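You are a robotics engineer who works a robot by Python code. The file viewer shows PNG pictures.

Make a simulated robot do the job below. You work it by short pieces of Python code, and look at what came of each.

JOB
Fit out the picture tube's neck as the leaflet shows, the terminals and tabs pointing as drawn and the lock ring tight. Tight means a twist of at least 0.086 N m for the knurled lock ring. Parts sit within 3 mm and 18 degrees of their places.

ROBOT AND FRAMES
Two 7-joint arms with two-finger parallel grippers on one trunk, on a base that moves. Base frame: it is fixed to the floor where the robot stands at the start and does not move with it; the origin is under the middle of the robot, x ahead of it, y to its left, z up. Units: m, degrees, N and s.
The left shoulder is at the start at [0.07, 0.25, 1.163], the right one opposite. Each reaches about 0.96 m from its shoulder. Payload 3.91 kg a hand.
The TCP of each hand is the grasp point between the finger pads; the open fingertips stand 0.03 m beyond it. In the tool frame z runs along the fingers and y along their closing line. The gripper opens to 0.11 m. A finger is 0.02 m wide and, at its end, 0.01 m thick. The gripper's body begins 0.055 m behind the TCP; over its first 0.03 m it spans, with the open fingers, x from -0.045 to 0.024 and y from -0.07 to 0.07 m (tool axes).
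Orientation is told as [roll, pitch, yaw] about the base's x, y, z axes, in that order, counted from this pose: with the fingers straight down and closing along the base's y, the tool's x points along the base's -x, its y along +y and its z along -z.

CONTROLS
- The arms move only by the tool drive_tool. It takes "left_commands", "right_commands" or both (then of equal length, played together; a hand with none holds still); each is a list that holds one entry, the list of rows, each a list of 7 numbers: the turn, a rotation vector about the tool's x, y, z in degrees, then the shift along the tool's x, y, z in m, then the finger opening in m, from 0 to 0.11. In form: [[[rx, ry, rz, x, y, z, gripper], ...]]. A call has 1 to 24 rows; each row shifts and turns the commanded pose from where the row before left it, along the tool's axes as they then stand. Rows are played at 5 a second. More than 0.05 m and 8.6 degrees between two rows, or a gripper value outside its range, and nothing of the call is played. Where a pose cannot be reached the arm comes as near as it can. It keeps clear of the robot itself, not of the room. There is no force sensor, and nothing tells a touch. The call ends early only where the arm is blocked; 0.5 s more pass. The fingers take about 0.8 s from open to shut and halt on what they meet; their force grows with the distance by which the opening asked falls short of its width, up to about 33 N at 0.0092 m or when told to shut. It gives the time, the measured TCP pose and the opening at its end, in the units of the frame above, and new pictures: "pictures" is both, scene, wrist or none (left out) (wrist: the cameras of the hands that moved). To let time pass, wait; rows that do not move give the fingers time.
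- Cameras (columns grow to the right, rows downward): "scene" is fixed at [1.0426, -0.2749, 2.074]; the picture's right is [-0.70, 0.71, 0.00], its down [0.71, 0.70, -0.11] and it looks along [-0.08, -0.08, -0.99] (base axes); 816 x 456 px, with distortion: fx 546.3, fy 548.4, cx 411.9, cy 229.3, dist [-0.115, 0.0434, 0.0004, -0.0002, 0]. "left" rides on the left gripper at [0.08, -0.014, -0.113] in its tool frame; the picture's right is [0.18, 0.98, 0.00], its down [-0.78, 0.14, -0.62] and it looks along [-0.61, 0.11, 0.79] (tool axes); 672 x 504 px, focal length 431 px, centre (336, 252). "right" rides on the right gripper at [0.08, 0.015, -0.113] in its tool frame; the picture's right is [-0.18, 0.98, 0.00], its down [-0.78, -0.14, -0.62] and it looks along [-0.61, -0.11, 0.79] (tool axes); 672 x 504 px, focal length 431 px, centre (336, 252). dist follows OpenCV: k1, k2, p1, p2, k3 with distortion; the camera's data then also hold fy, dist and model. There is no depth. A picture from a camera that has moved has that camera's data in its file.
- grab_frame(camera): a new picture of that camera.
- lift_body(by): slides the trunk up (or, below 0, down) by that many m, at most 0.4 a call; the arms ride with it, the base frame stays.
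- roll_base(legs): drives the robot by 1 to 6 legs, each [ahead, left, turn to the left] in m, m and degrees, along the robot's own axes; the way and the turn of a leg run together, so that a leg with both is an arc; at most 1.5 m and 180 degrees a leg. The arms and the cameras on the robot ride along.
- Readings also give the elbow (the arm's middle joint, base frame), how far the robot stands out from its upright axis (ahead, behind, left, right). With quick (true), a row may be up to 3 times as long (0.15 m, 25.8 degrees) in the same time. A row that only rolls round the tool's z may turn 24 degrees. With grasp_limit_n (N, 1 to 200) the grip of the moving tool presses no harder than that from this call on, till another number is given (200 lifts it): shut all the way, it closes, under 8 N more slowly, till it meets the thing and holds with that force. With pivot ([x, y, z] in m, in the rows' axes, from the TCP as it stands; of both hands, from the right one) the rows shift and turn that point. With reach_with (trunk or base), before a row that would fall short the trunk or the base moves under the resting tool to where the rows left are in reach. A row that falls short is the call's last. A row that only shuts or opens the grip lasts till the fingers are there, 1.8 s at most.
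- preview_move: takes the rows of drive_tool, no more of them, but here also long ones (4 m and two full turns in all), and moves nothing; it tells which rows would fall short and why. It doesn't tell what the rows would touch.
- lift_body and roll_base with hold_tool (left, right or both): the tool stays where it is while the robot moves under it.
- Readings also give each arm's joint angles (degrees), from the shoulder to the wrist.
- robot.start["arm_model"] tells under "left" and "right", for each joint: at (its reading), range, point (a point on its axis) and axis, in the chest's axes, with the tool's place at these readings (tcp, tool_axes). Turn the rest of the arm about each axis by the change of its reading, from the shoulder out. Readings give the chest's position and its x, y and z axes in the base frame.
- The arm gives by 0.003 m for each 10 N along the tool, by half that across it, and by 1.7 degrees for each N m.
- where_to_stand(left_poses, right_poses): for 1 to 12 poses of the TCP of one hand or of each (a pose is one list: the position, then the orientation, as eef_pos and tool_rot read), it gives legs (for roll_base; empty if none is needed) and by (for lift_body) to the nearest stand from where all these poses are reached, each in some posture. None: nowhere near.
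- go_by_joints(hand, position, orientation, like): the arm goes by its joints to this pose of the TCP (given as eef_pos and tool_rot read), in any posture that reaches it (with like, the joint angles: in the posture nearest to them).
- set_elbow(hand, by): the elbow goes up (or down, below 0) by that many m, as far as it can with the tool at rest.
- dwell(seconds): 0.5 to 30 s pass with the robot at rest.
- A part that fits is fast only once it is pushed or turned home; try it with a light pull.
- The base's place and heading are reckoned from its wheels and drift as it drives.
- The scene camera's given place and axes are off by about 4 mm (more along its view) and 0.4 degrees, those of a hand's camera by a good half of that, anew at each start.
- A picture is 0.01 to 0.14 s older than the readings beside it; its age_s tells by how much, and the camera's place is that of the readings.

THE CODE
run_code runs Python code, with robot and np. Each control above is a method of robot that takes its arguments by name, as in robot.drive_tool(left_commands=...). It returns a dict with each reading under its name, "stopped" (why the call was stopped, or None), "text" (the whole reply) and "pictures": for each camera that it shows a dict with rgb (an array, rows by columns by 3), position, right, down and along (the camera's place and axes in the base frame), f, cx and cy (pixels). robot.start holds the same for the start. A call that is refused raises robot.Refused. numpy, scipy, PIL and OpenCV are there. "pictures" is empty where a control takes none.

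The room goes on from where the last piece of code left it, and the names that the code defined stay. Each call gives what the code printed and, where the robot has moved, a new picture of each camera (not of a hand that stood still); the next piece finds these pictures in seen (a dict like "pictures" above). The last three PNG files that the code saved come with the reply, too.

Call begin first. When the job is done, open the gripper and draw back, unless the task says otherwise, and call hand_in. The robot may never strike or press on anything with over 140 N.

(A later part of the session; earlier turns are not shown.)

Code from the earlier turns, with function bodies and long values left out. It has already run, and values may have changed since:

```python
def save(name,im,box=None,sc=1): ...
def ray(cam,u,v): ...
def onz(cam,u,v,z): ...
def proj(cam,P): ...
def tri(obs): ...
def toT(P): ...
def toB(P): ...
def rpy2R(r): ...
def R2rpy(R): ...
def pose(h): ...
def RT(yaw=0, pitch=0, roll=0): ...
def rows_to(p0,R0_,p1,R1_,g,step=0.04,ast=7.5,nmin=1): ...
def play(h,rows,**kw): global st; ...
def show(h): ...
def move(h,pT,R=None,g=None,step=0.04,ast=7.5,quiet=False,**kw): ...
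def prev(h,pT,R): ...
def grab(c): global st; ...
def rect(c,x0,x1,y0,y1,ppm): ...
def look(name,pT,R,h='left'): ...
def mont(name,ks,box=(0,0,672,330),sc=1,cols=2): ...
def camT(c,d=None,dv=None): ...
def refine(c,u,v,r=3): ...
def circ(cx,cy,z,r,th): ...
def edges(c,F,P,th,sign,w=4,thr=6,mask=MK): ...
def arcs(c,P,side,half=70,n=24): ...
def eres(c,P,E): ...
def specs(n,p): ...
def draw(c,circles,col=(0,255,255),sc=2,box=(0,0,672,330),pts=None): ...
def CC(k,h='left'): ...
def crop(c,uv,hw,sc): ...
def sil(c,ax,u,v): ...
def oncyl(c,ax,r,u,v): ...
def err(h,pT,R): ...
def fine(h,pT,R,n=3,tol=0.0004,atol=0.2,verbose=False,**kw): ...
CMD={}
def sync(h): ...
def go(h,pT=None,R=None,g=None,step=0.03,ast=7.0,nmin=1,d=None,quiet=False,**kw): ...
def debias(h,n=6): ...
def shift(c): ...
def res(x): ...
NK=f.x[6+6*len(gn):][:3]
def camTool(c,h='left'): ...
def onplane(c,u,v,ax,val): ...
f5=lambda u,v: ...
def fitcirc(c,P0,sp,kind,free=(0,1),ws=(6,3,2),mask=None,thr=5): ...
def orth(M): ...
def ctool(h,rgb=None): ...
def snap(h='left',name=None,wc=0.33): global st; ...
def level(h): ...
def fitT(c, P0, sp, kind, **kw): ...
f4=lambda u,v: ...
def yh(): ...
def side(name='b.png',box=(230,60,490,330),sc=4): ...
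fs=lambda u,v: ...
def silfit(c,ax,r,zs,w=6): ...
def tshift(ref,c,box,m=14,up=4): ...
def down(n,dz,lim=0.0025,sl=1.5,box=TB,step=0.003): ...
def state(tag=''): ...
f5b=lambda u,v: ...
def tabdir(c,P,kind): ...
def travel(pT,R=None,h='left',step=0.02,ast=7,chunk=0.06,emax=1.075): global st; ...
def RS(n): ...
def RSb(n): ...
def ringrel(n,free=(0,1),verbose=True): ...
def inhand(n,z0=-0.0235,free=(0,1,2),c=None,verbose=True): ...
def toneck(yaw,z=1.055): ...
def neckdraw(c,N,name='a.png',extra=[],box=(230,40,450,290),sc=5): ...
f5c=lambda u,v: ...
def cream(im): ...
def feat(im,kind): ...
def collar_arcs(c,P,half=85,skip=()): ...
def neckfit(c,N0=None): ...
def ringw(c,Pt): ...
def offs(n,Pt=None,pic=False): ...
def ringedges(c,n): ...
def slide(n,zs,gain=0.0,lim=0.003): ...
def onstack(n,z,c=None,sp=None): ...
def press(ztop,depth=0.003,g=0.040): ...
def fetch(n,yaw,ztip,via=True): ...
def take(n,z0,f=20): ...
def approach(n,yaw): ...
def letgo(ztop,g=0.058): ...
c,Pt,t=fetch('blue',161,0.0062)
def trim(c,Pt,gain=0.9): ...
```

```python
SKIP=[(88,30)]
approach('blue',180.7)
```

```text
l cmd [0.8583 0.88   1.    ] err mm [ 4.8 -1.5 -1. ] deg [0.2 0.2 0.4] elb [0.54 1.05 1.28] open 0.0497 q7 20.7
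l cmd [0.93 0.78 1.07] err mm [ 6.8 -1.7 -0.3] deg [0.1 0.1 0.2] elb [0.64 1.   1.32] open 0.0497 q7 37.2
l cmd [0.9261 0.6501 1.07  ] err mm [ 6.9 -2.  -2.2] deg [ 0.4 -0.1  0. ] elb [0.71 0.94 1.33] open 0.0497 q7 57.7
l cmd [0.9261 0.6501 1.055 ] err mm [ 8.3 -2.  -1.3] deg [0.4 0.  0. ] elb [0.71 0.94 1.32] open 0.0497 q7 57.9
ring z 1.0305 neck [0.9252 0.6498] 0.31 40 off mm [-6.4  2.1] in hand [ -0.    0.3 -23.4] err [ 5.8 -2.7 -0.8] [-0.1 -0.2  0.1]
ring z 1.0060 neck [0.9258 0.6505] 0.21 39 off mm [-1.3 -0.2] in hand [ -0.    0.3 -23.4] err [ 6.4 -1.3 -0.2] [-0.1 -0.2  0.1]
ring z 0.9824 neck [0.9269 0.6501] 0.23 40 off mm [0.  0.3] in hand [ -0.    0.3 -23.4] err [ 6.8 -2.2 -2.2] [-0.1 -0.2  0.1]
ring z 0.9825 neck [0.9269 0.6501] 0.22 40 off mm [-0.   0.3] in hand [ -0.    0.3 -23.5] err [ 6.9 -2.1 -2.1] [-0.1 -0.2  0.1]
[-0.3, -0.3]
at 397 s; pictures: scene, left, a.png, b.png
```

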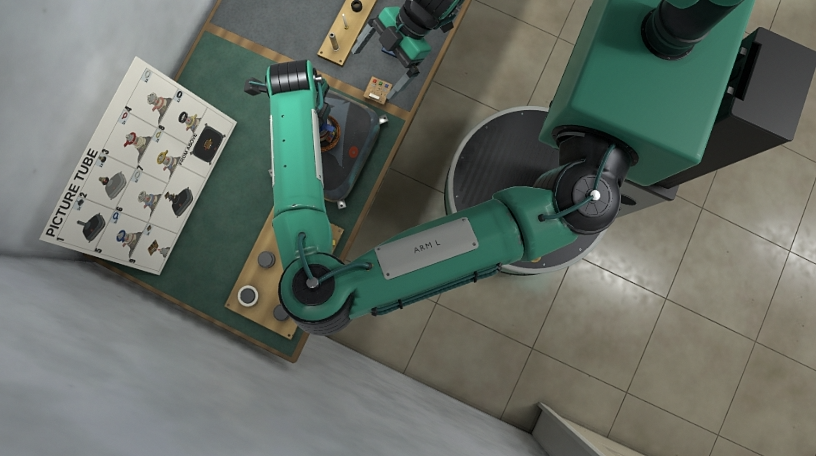

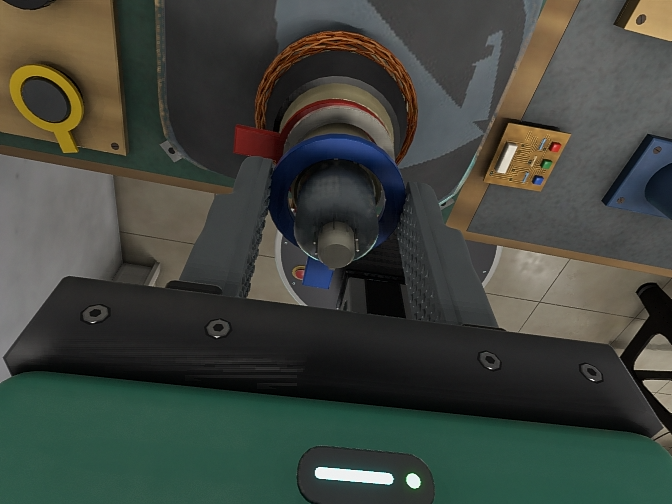

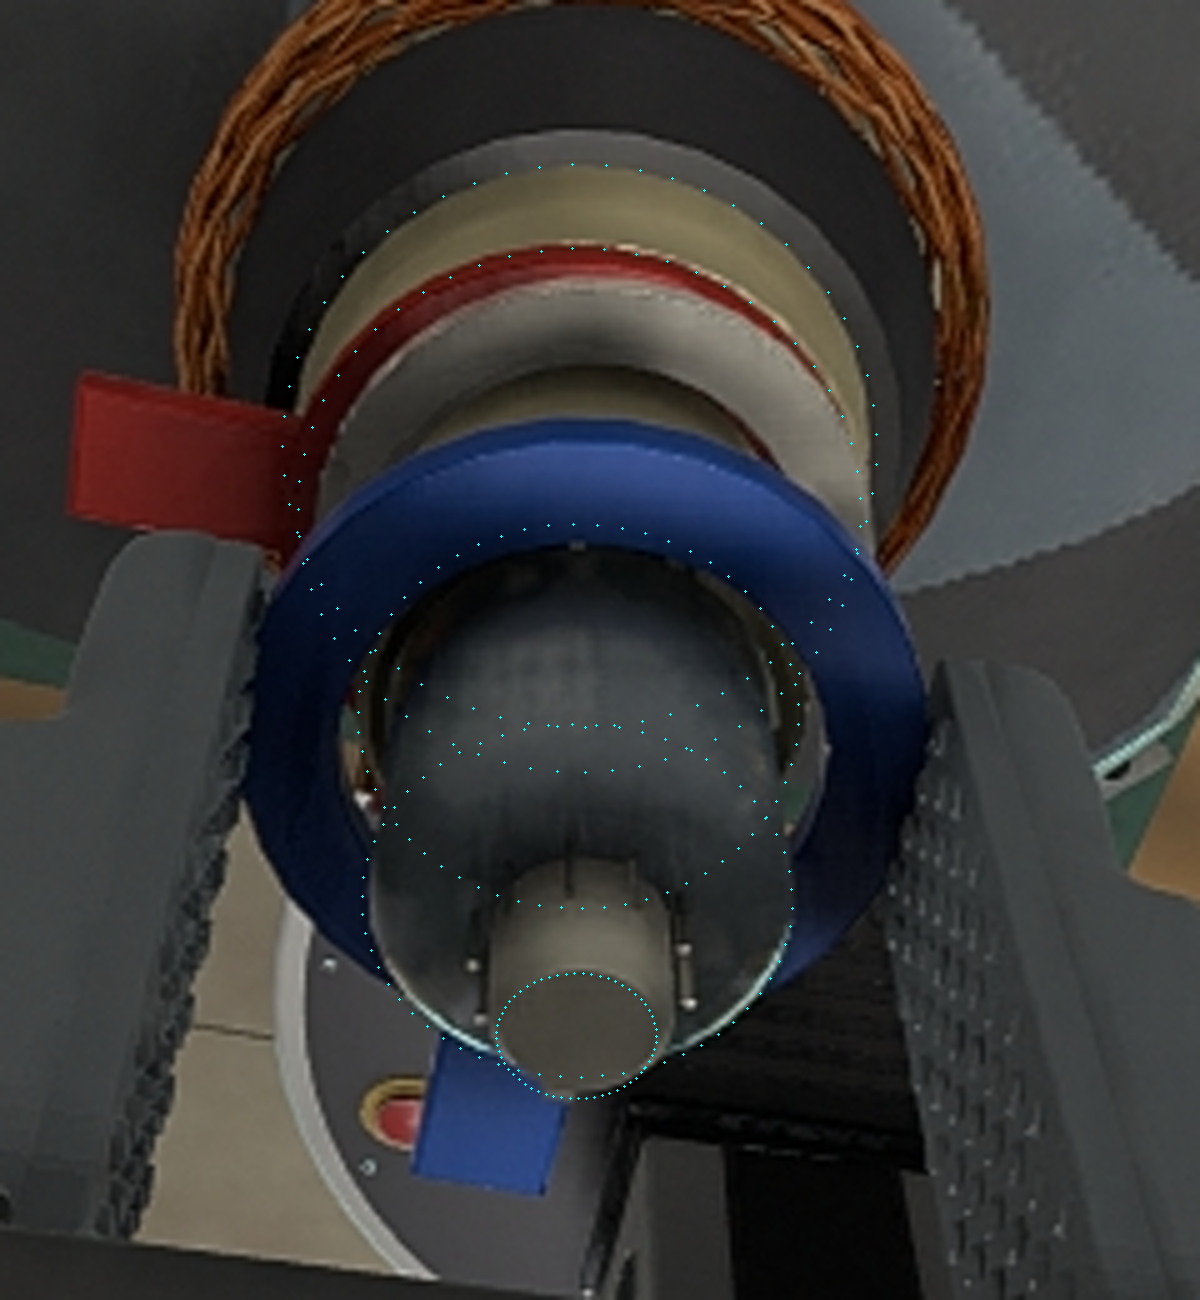

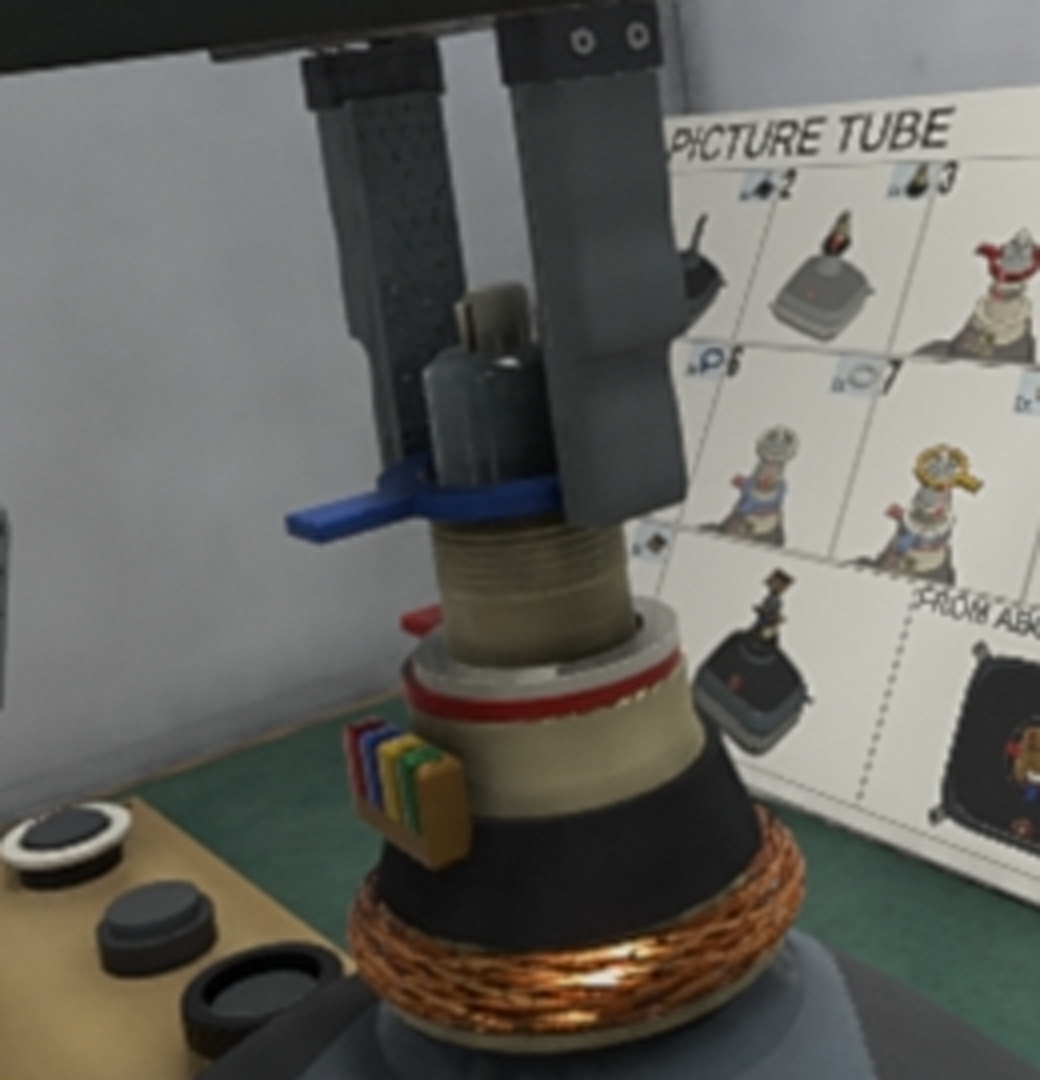

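```python
def rebias(h='left'):
    c=snap(h,wc=0);CMD[h][0]=c['tcp'].copy()
CMD['left'][0]=CMD['left'][0]+[0.0067,-0.002,-0.0015];ZB=0
ok=slide('blue',[0.981,0.978,0.975,0.970],gain=0.5)
if ok: ok=slide('blue',[0.963,0.9578])
cr=side()
```

```text
ring z 0.9811 neck [0.9263 0.6503] 0.17 39 off mm [-0.3 -0.3] in hand [ -0.1   0.3 -23.6] err [-0.1  0.7  0.1] [-0.1 -0.2  0.1]
   edges [-0.4, -0.3]
ring z 0.9781 neck [0.9265 0.6505] 0.22 39 off mm [-0.3  0.3] in hand [ -0.    0.3 -23.4] err [0.1 0.5 0.1] [-0.1 -0.2  0.1]
   edges [-0.4, -0.2]
ring z 0.9755 neck [0.9265 0.6508] 0.23 39 off mm [0.  0.7] in hand [ -0.1   0.3 -23.5] err [-0.1  0.2  0.5] [-0.1 -0.2  0.1]
   edges [-0.4, -0.3]
ring z 0.9711 neck [0.9264 0.6502] 0.21 39 off mm [0.3 0.1] in hand [ -0.2   0.3 -23.8] err [-0.5 -0.   1.1] [-0.1 -0.2  0.1]
   edges [-0.5, -0.1]
ring z 0.9635 neck [0.9258 0.6505] 0.22 39 off mm [0.5 0.3] in hand [ -0.2   0.3 -23.8] err [-1.3  0.   0.5] [-0.1 -0.2  0.1]
   edges [-0.5, -0.3]
ring z 0.9588 neck [0.9265 0.6504] 0.22 40 off mm [-0.1  0.4] in hand [ -0.1   0.3 -23.8] err [-0.  -0.2  1. ] [-0.1 -0.2  0.1]
   edges [-0.6, -0.4]
at 405 s; pictures: scene, left, b.png
```

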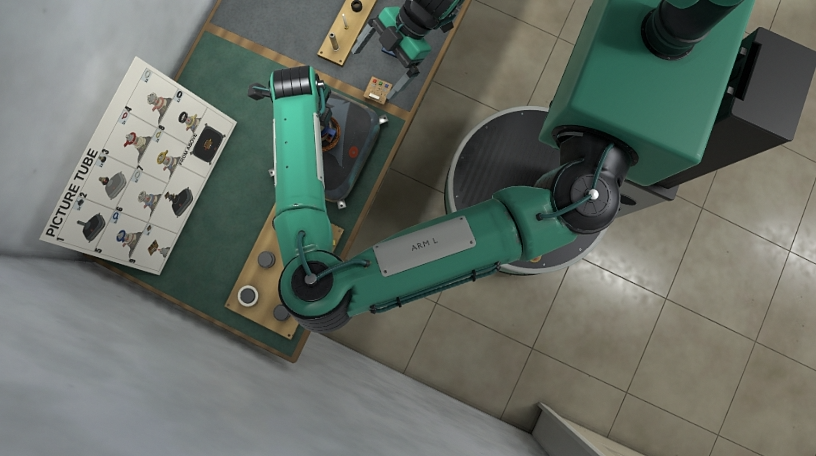

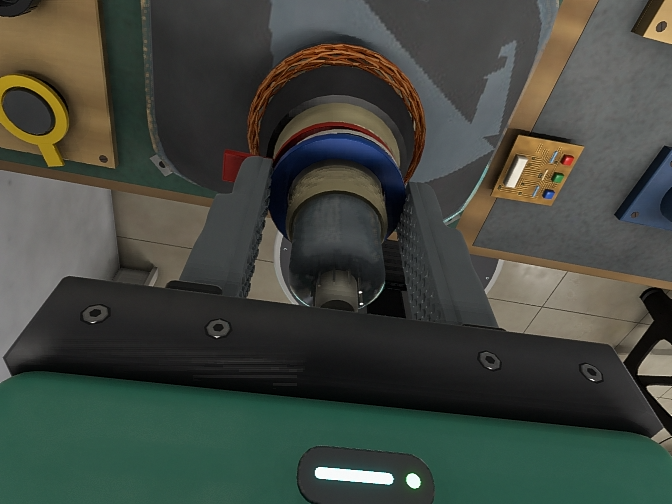

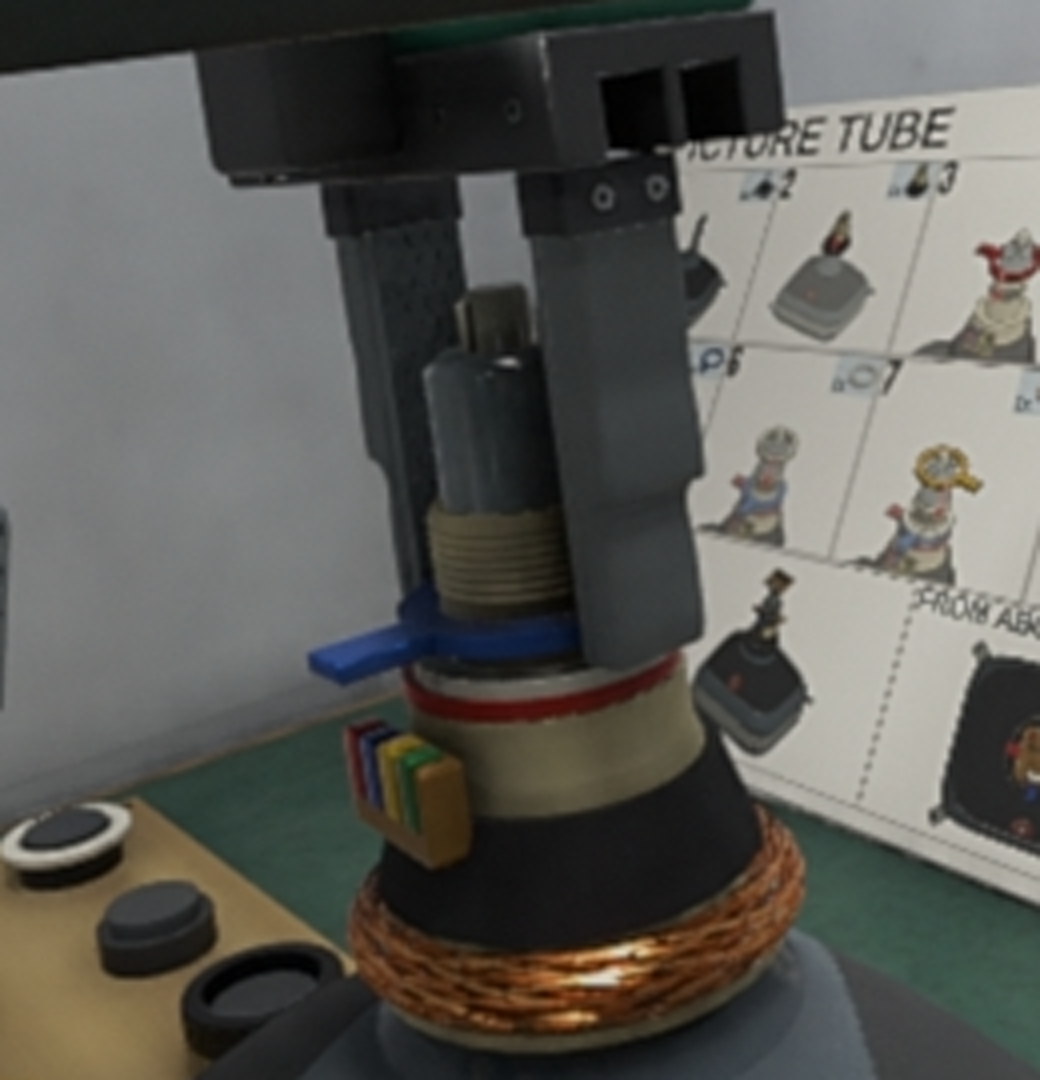

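```python
go('left',d=[0,0,-0.0015],quiet=True)
letgo(0.9545,g=0.060)
c=snap();cr=side()
```

```text
press: free err 0.2 tips stop at 0.9544 err [-0.7  0.9  2.9] [-0.1 -0.   0.1]
l cmd [0.9261 0.6501 1.07  ] err mm [-0.7  1.   0.2] deg [-0.4  0.1  0.1] elb [0.71 0.95 1.32] open 0.0661 q7 57.6
at 416 s; pictures: scene, left, b.png
```

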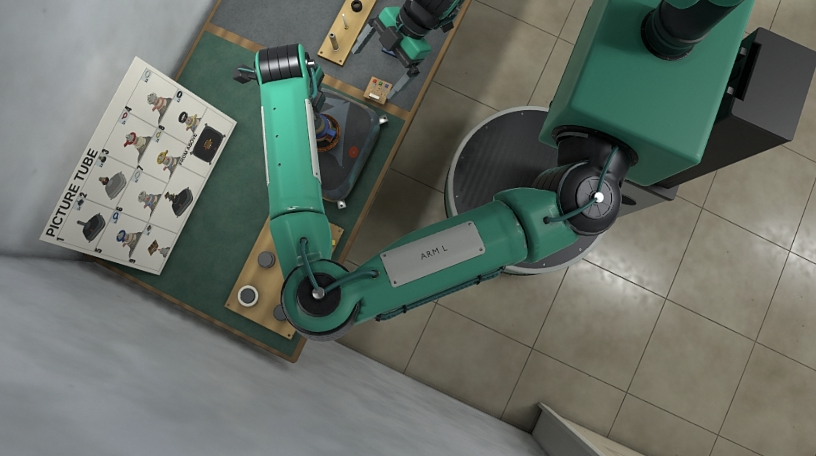

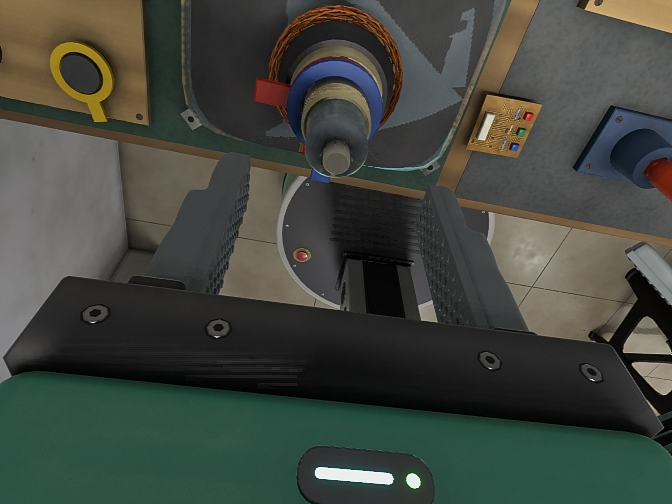

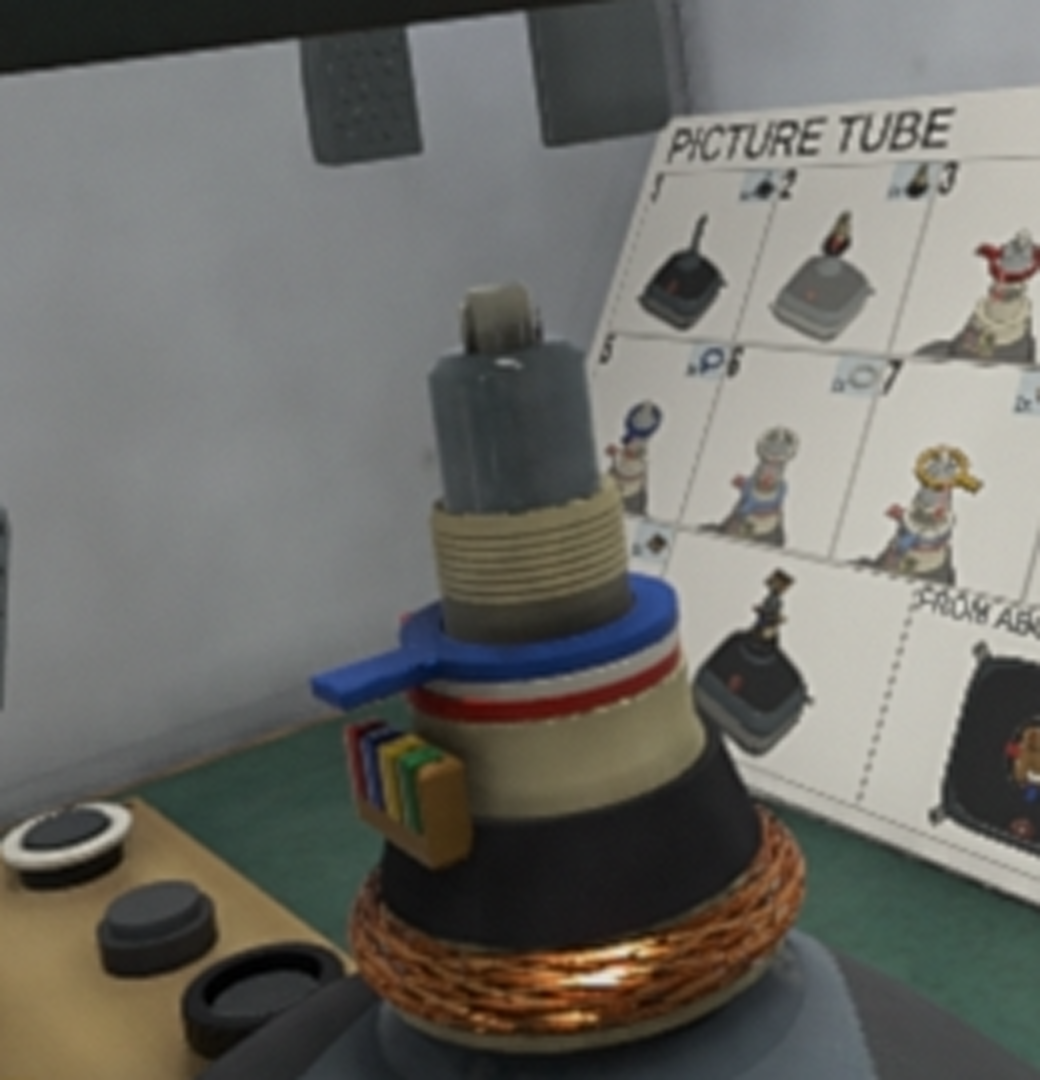

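```python
_travel=travel
def travel(*a,**k):
    _travel(*a,**k)
    if np.linalg.norm(err('left',*CMD['left'])[0])>0.003:
        p=CMD['left'][0].copy();rebias();go('left',p,quiet=True)
c,Pt,t=fetch('w2',150,0.005)
save('a.png',draw(t,[(Pt[0],Pt[1],Pt[2]+s_[0],s_[1]) for s_ in RS('w2')],sc=4,box=(200,80,480,300)))
```

```text
l cmd [0.93 0.84 1.03] err mm [-1.7  1.1 -3.3] deg [-0.1 -0.1  0.2] elb [0.61 1.02 1.3 ] open 0.0682 q7 15.2
l cmd [0.9517 1.0531 0.87  ] err mm [-1.2 -1.6  1.1] deg [-0.2  0.2  0.3] elb [0.62 1.01 1.23] open 0.0682 q7 -32.9
w2 [0.952  1.0544 0.785 ] 0.19 48 rel mm [  0.2   3.2 -57.9]
w2 [0.9528 1.0547 0.785 ] 0.82 48 rel mm [  1.2  -0.1 -38.3]
w2 [0.9517 1.0544 0.7832] 0.12 48 rel mm [  0.1   0.3 -40.8]
l cmd [0.9524 1.0566 0.8071] err mm [-0.5  0.   1.7] deg [ 0.2 -0.   0.3] elb [0.64 0.99 1.2 ] open 0.0682 q7 -36.7
in hand mm [  0.5  -1.5 -25.5] 0.11 48 open 0.0682
at 431 s; pictures: scene, left, a.png
```

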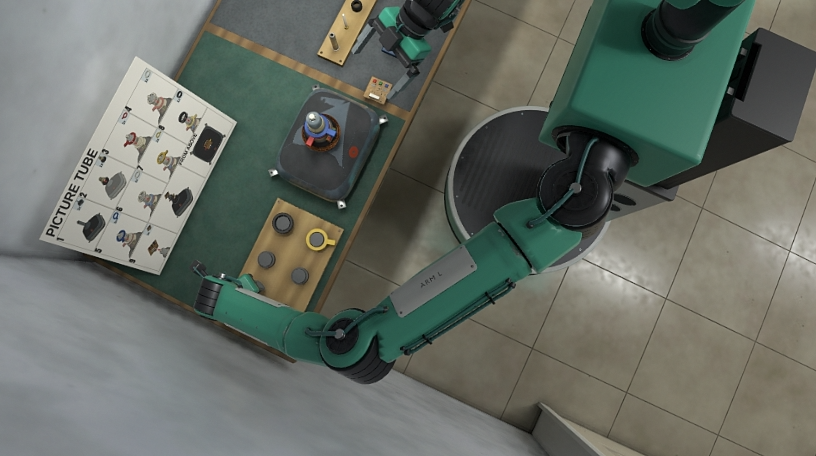

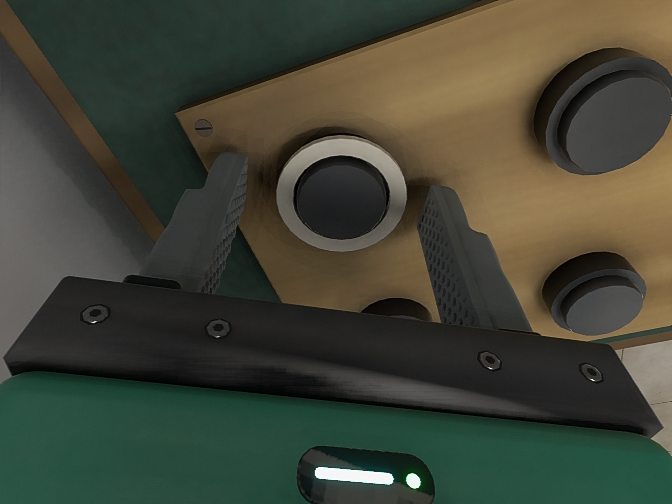

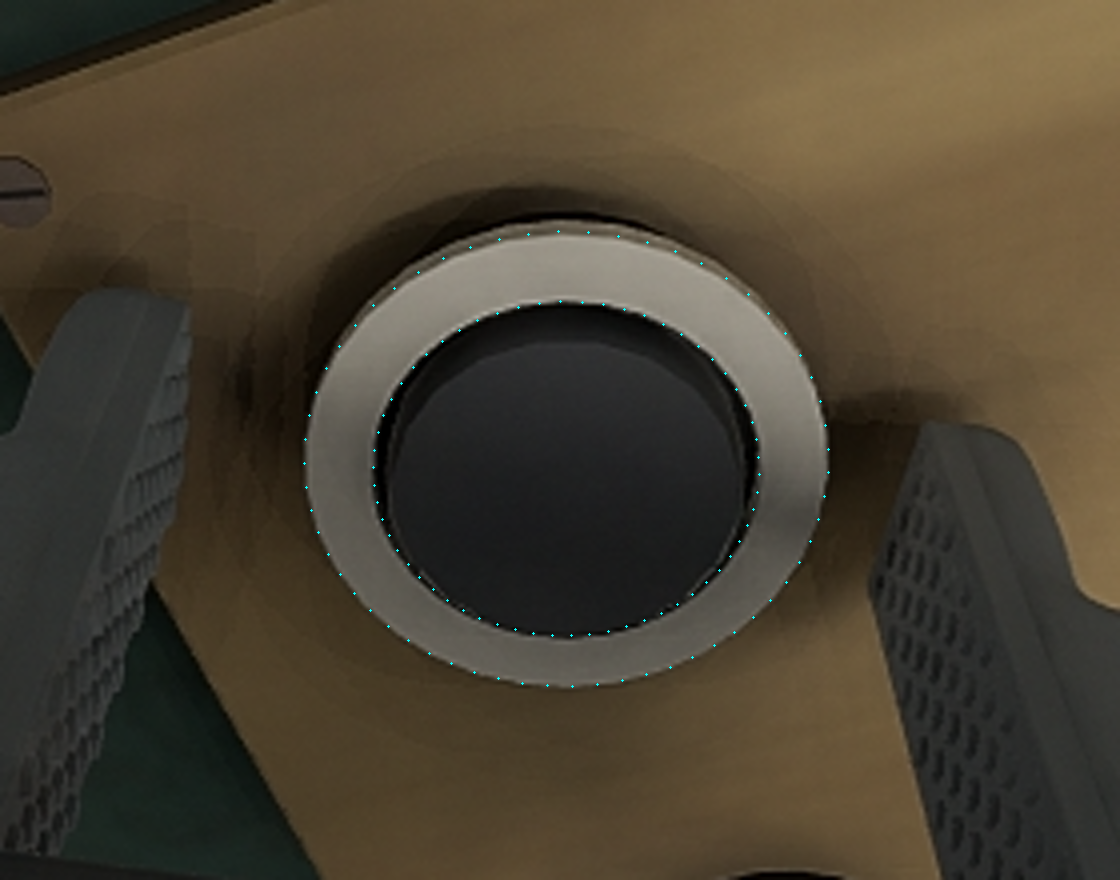

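```python
trim(c,Pt,0.8);go('left',d=[0,0,-0.0005],quiet=True);c,Pt,t=inhand('w2',-0.025)
if abs(Pt[1]-0.0003)>0.0008: trim(c,Pt,0.7);inhand('w2',-0.025)
take('w2',-0.025)
```

```text
in hand mm [ -0.3   0.8 -25.1] 0.09 48 open 0.0682
in hand mm [ -0.6   0.2 -25.7] 0.12 45 open 0.0467
in hand mm [ -0.5   0.2 -25.6] 0.09 44 open 0.0467
l cmd [0.9521 1.0552 0.8586] err mm [-0.5  0.5  0.4] deg [0.1 0.2 0.4] elb [0.62 1.01 1.23] open 0.0467 q7 -33.8
in hand mm [ -0.4   0.2 -25.3] 0.16 45 open 0.0467
at 438 s; pictures: scene, left, a.png
```

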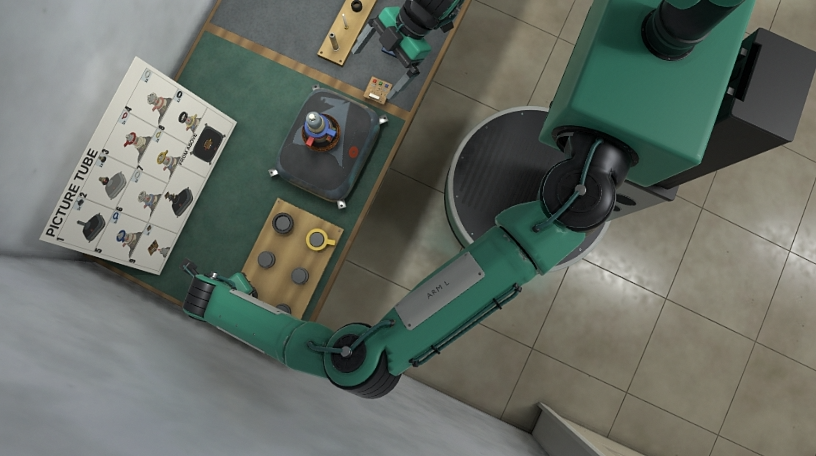

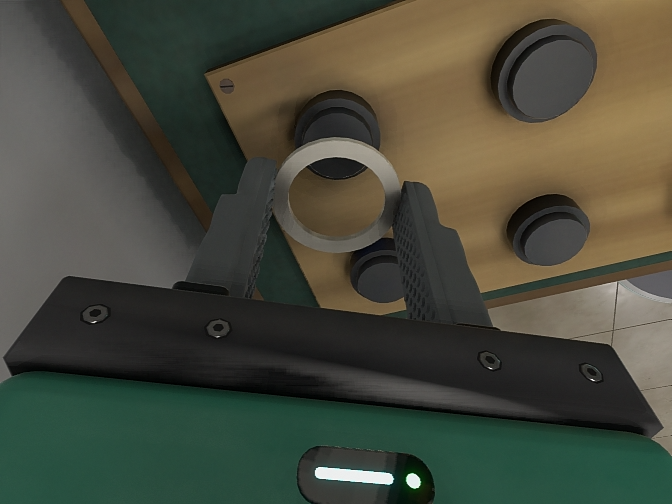

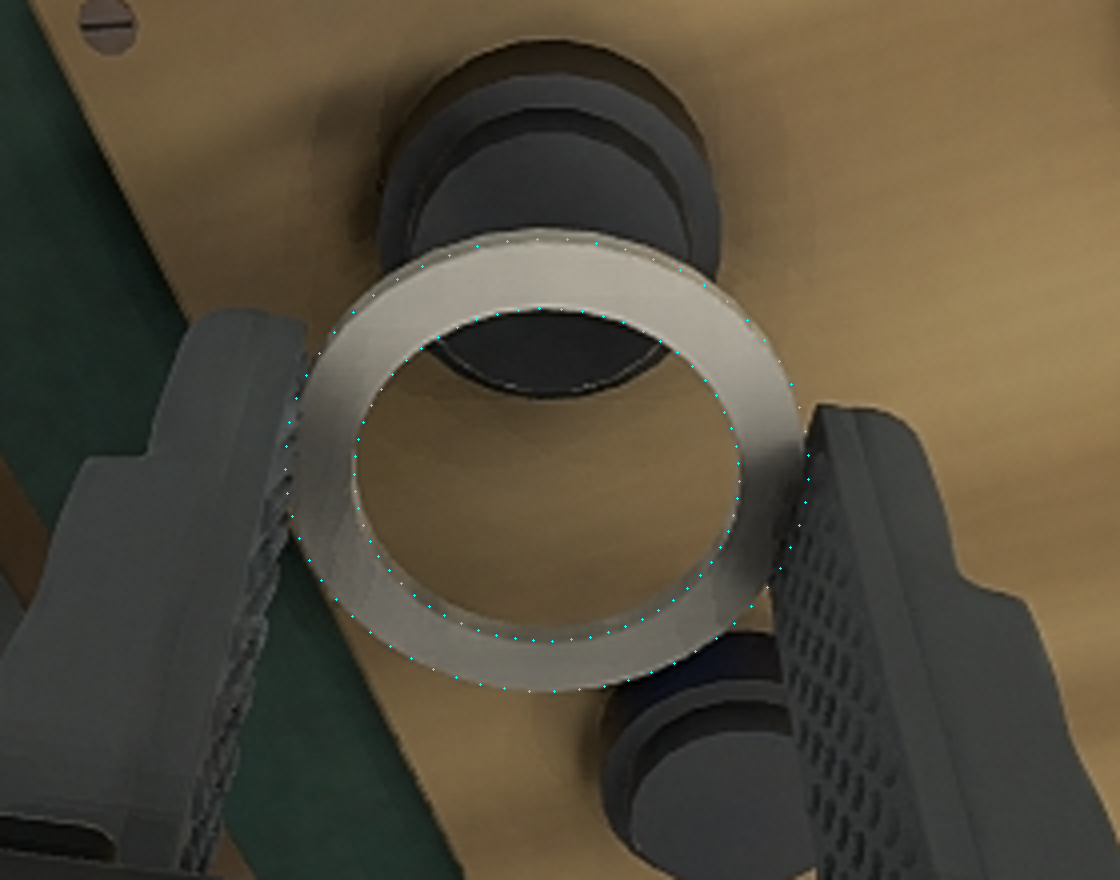

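```python
approach('w2',178.5)
```

```text
l cmd [0.9521 0.88   1.    ] err mm [-2.1 -0.9  2. ] deg [ 0.1 -0.   0.2] elb [0.61 1.02 1.29] open 0.0467 q7 7.6
l cmd [0.93 0.78 1.07] err mm [ 1.1 -1.9 -1.2] deg [ 0.1 -0.1  0. ] elb [0.63 1.   1.32] open 0.0467 q7 33.6
l cmd [0.9261 0.6501 1.07  ] err mm [ 1.7 -3.2 -1.6] deg [ 0.3 -0.   0. ] elb [0.71 0.94 1.33] open 0.0467 q7 55.8
l cmd [0.9261 0.6501 1.055 ] err mm [-1.8  1.1  0.2] deg [ 0.4 -0.   0. ] elb [0.71 0.94 1.33] open 0.0467 q7 56.0
ring z 1.0295 neck [0.9263 0.6504] 0.21 40 off mm [ 0.9 -1.1] in hand [ -0.5   0.2 -25.7] err [-0.4  1.2  0. ] [-0.1 -0.3  0.1]
ring z 1.0049 neck [0.9265 0.6501] 0.32 40 off mm [ 0.1 -0.3] in hand [ -0.5   0.3 -25.6] err [-0.   1.   0.4] [-0.3 -0.2 -0. ]
ring z 0.9843 neck [0.9264 0.6496] 0.22 40 off mm [ 0.2 -0.4] in hand [ -0.2   0.3 -24.9] err [-0.2  0.8 -0.7] [-0.3 -0.2 -0.1]
ring z 0.9843 neck [0.9265 0.6496] 0.2 40 off mm [ 0.2 -0.4] in hand [ -0.1   0.4 -24.7] err [-0.2  0.8 -0.7] [-0.3 -0.2 -0. ]
[0.0]
at 456 s; pictures: scene, left, a.png, b.png
```

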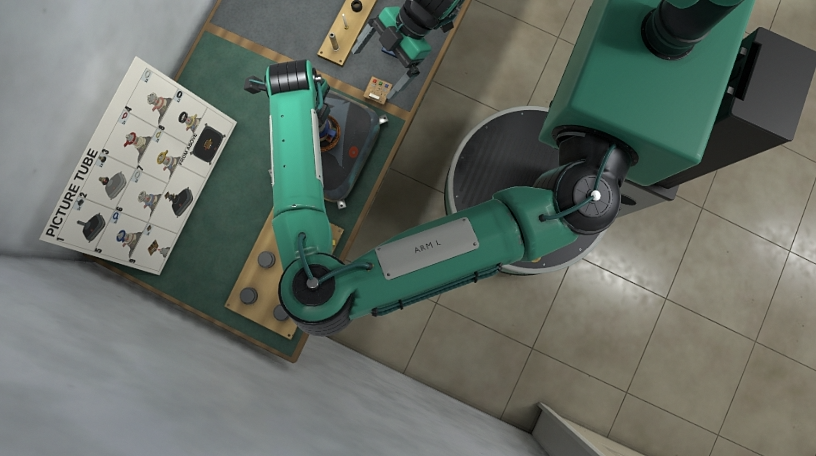

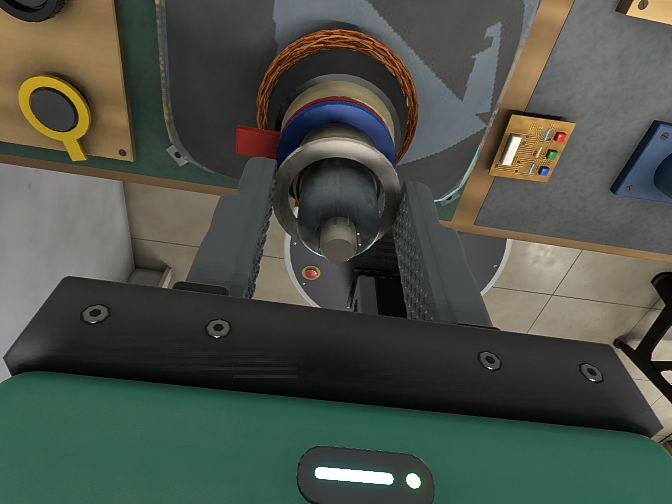

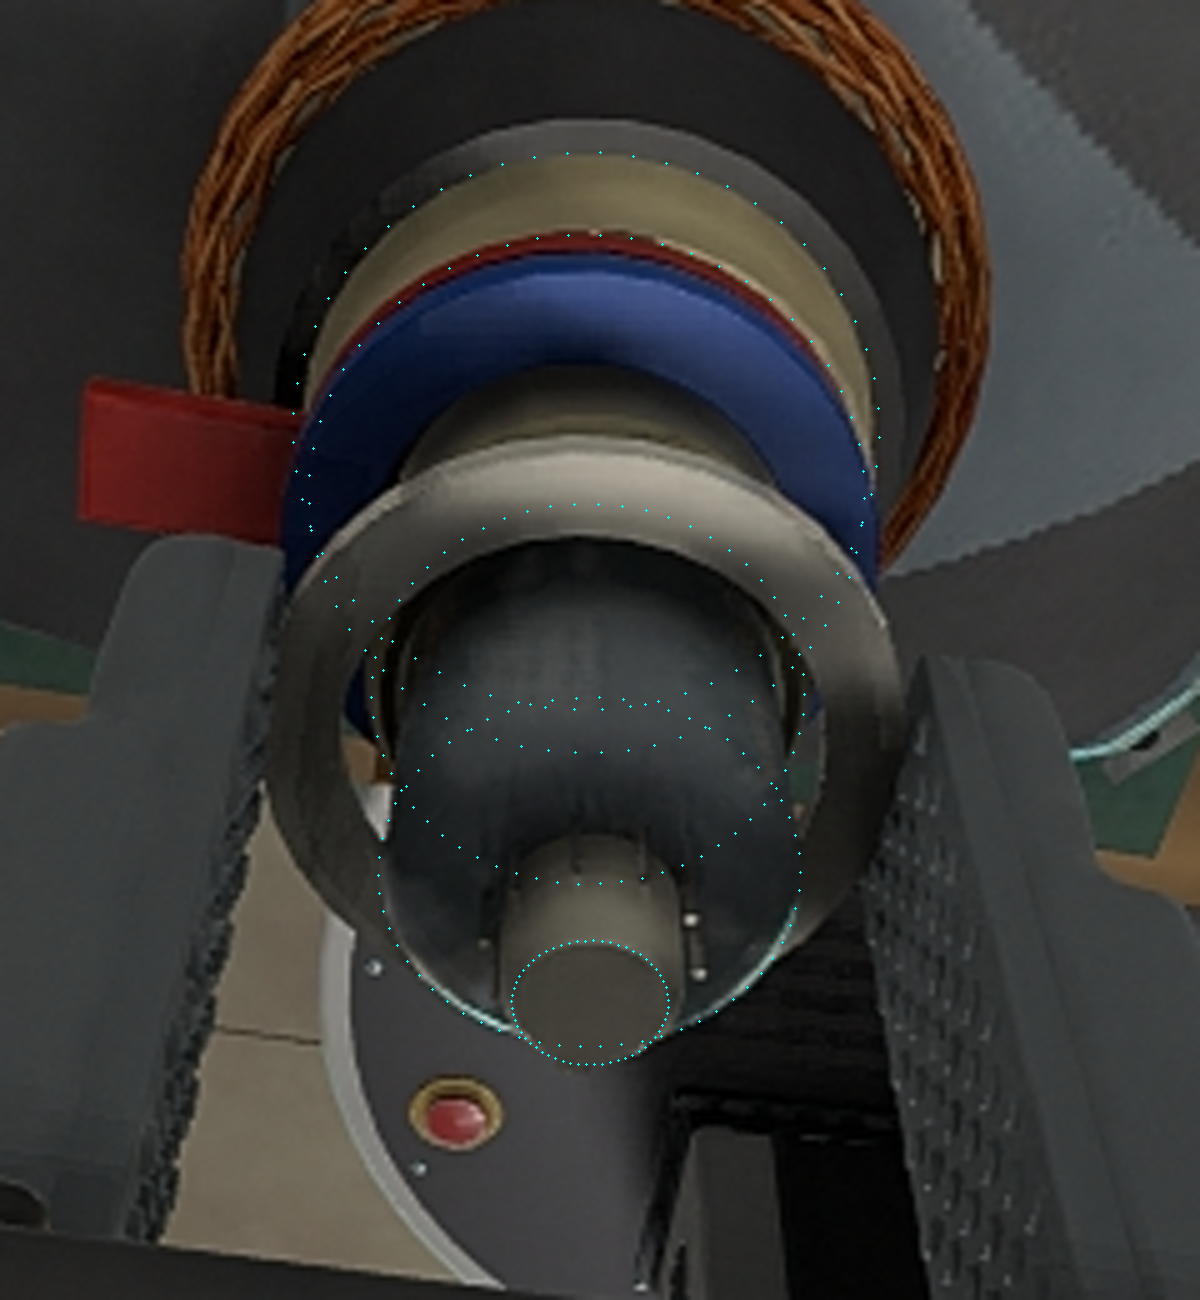

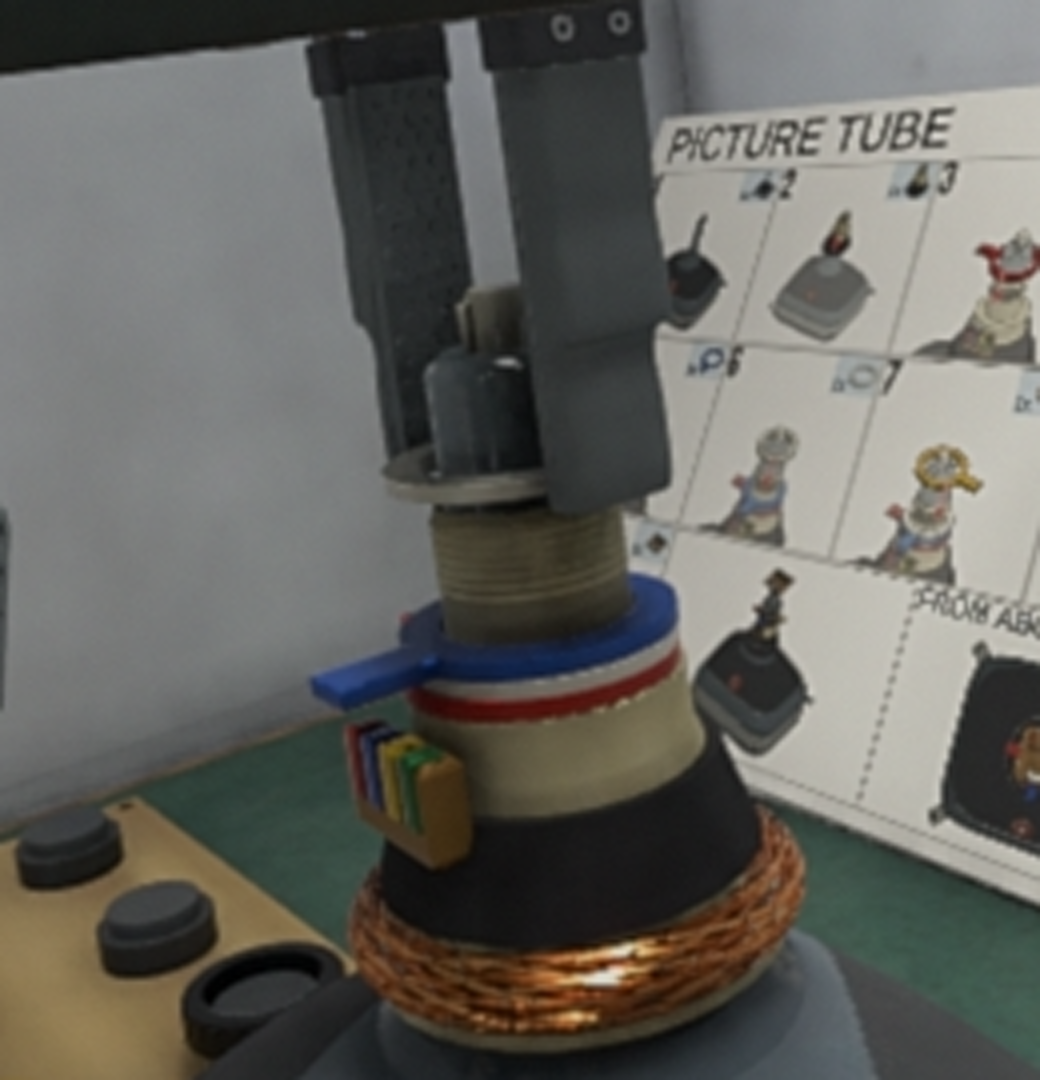

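```python
go('left',d=[0.0001,-0.0003,0],quiet=True)
ok=slide('w2',[0.981,0.978,0.975,0.970],gain=0.5)
if ok: ok=slide('w2',[0.964,0.9605])
cr=side('a.png')
if ok:
    letgo(0.9575);cr=side()
```

```text
ring z 0.9806 neck [0.9266 0.6502] 0.24 40 off mm [0.4 0. ] in hand [ -0.2   0.4 -25. ] err [-0.4  1.3 -0.4] [-0.3 -0.2 -0.1]
   edges [0.1]
ring z 0.9773 neck [0.9266 0.6503] 0.2 40 off mm [-0.1  0.1] in hand [ -0.4   0.3 -25.4] err [ 0.2  1.3 -0.7] [-0.3 -0.2 -0.1]
   edges [0.0]
ring z 0.9746 neck [0.9262 0.6495] 0.26 40 off mm [-0.5 -0.4] in hand [  0.5   0.4 -23.5] err [ 0.1  1.1 -0.4] [-0.3 -0.2 -0. ]
   edges [-0.0]
ring z 0.9697 neck [0.9262 0.6493] 0.24 40 off mm [ 0.4 -0.1] in hand [  1.7   0.5 -21. ] err [-0.6  0.8 -0.3] [-0.3 -0.2 -0. ]
   edges [-0.2]
ring z 0.9642 neck [0.9261 0.6504] 0.23 40 off mm [-0.1  0.5] in hand [  0.2   0.6 -24.1] err [-0.2  1.2  0.2] [-0.3 -0.2 -0.1]
   edges [-0.1]
ring z 0.9608 neck [0.9266 0.6499] 0.27 40 off mm [ 0.6 -0.6] in hand [  2.4   0.3 -19.6] err [-0.4  1.9  0.3] [-0.3 -0.2 -0.1]
   edges [-0.1]
press: free err 0.3 tips stop at 0.9571 err [-1.9  2.2  2.6] [-0.2  0.1  0. ]
l cmd [0.9261 0.6501 1.07  ] err mm [-0.2  1.8  0. ] deg [-0.4  0.  -0.1] elb [0.7  0.94 1.33] open 0.0665 q7 54.9
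at 474 s; pictures: scene, left, a.png, b.png
```

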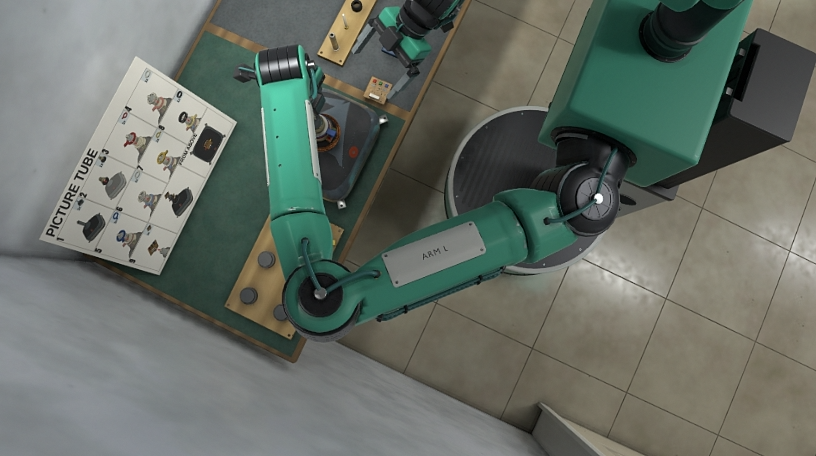

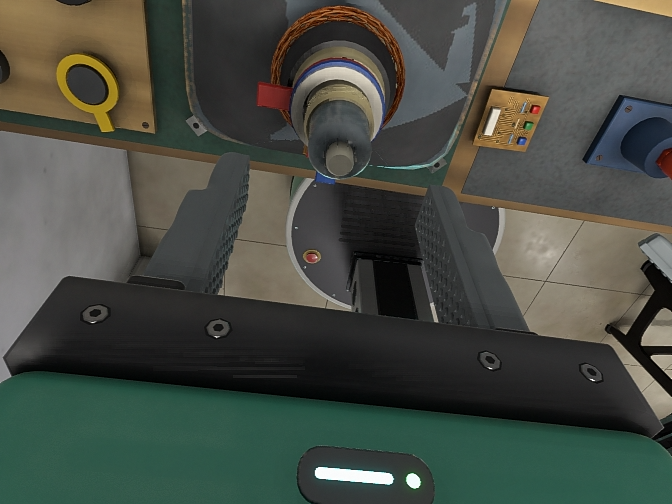

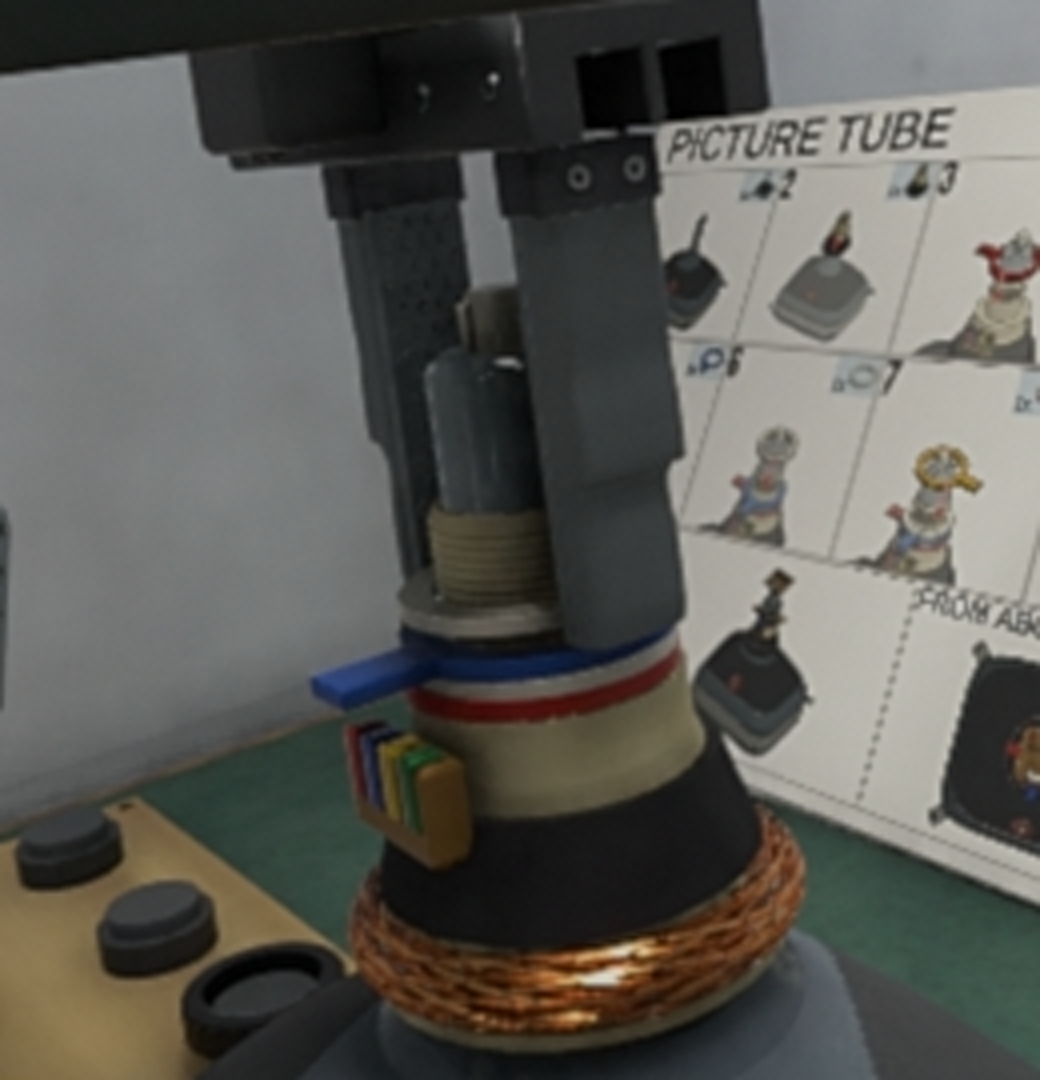

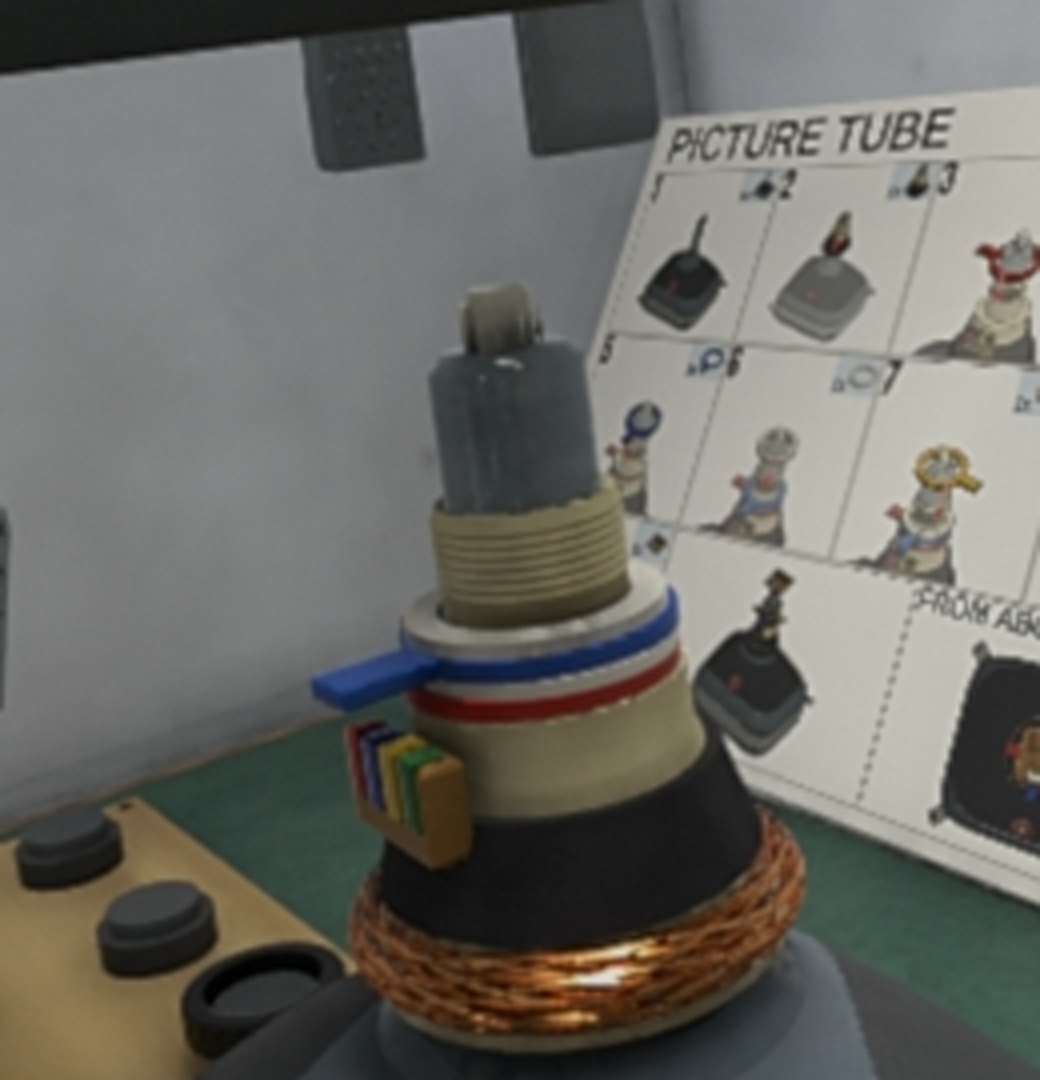

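```python
c,Pt,t=fetch('yellow',194,0.0062)
for i in range(2):
    if abs(Pt[1]-0.0003)>0.0008 or abs(Pt[0])>0.0015: trim(c,Pt,0.7);c,Pt,t=inhand('yellow')
print(tabdir(t,Pt,'yellow'))
save('a.png',draw(t,[(Pt[0],Pt[1],Pt[2]+s_[0],s_[1]) for s_ in RS('yellow')],sc=4,box=(200,80,480,300)))
```

```text
l cmd [0.93 0.84 1.03] err mm [-3.7  0.5 -2.3] deg [-0.2  0.1 -0.1] elb [0.61 1.02 1.29] open 0.0683 q7 40.3
l cmd [0.8572 0.8674 0.87  ] err mm [ 1.6  0.3 -0.5] deg [-0.4  0.  -0.2] elb [0.58 1.03 1.25] open 0.0683 q7 48.2
yellow [0.8562 0.867  0.785 ] 0.35 68 rel mm [ -2.   -0.8 -55.8]
yellow [0.8566 0.867  0.785 ] 0.39 69 rel mm [  0.7   0.4 -38.6]
yellow [0.8566 0.8671 0.7851] 0.39 69 rel mm [  0.7   0.4 -38.6]
l cmd [0.8557 0.8669 0.8072] err mm [1.6 2.2 2.1] deg [ 0.2 -0.   0.3] elb [0.6  1.02 1.23] open 0.0683 q7 50.0
in hand mm [ -0.7  -1.2 -23. ] 0.47 68 open 0.0683
in hand mm [  0.3   1.  -22.9] 0.46 69 open 0.0683
179.25
at 488 s; pictures: scene, left, a.png
```

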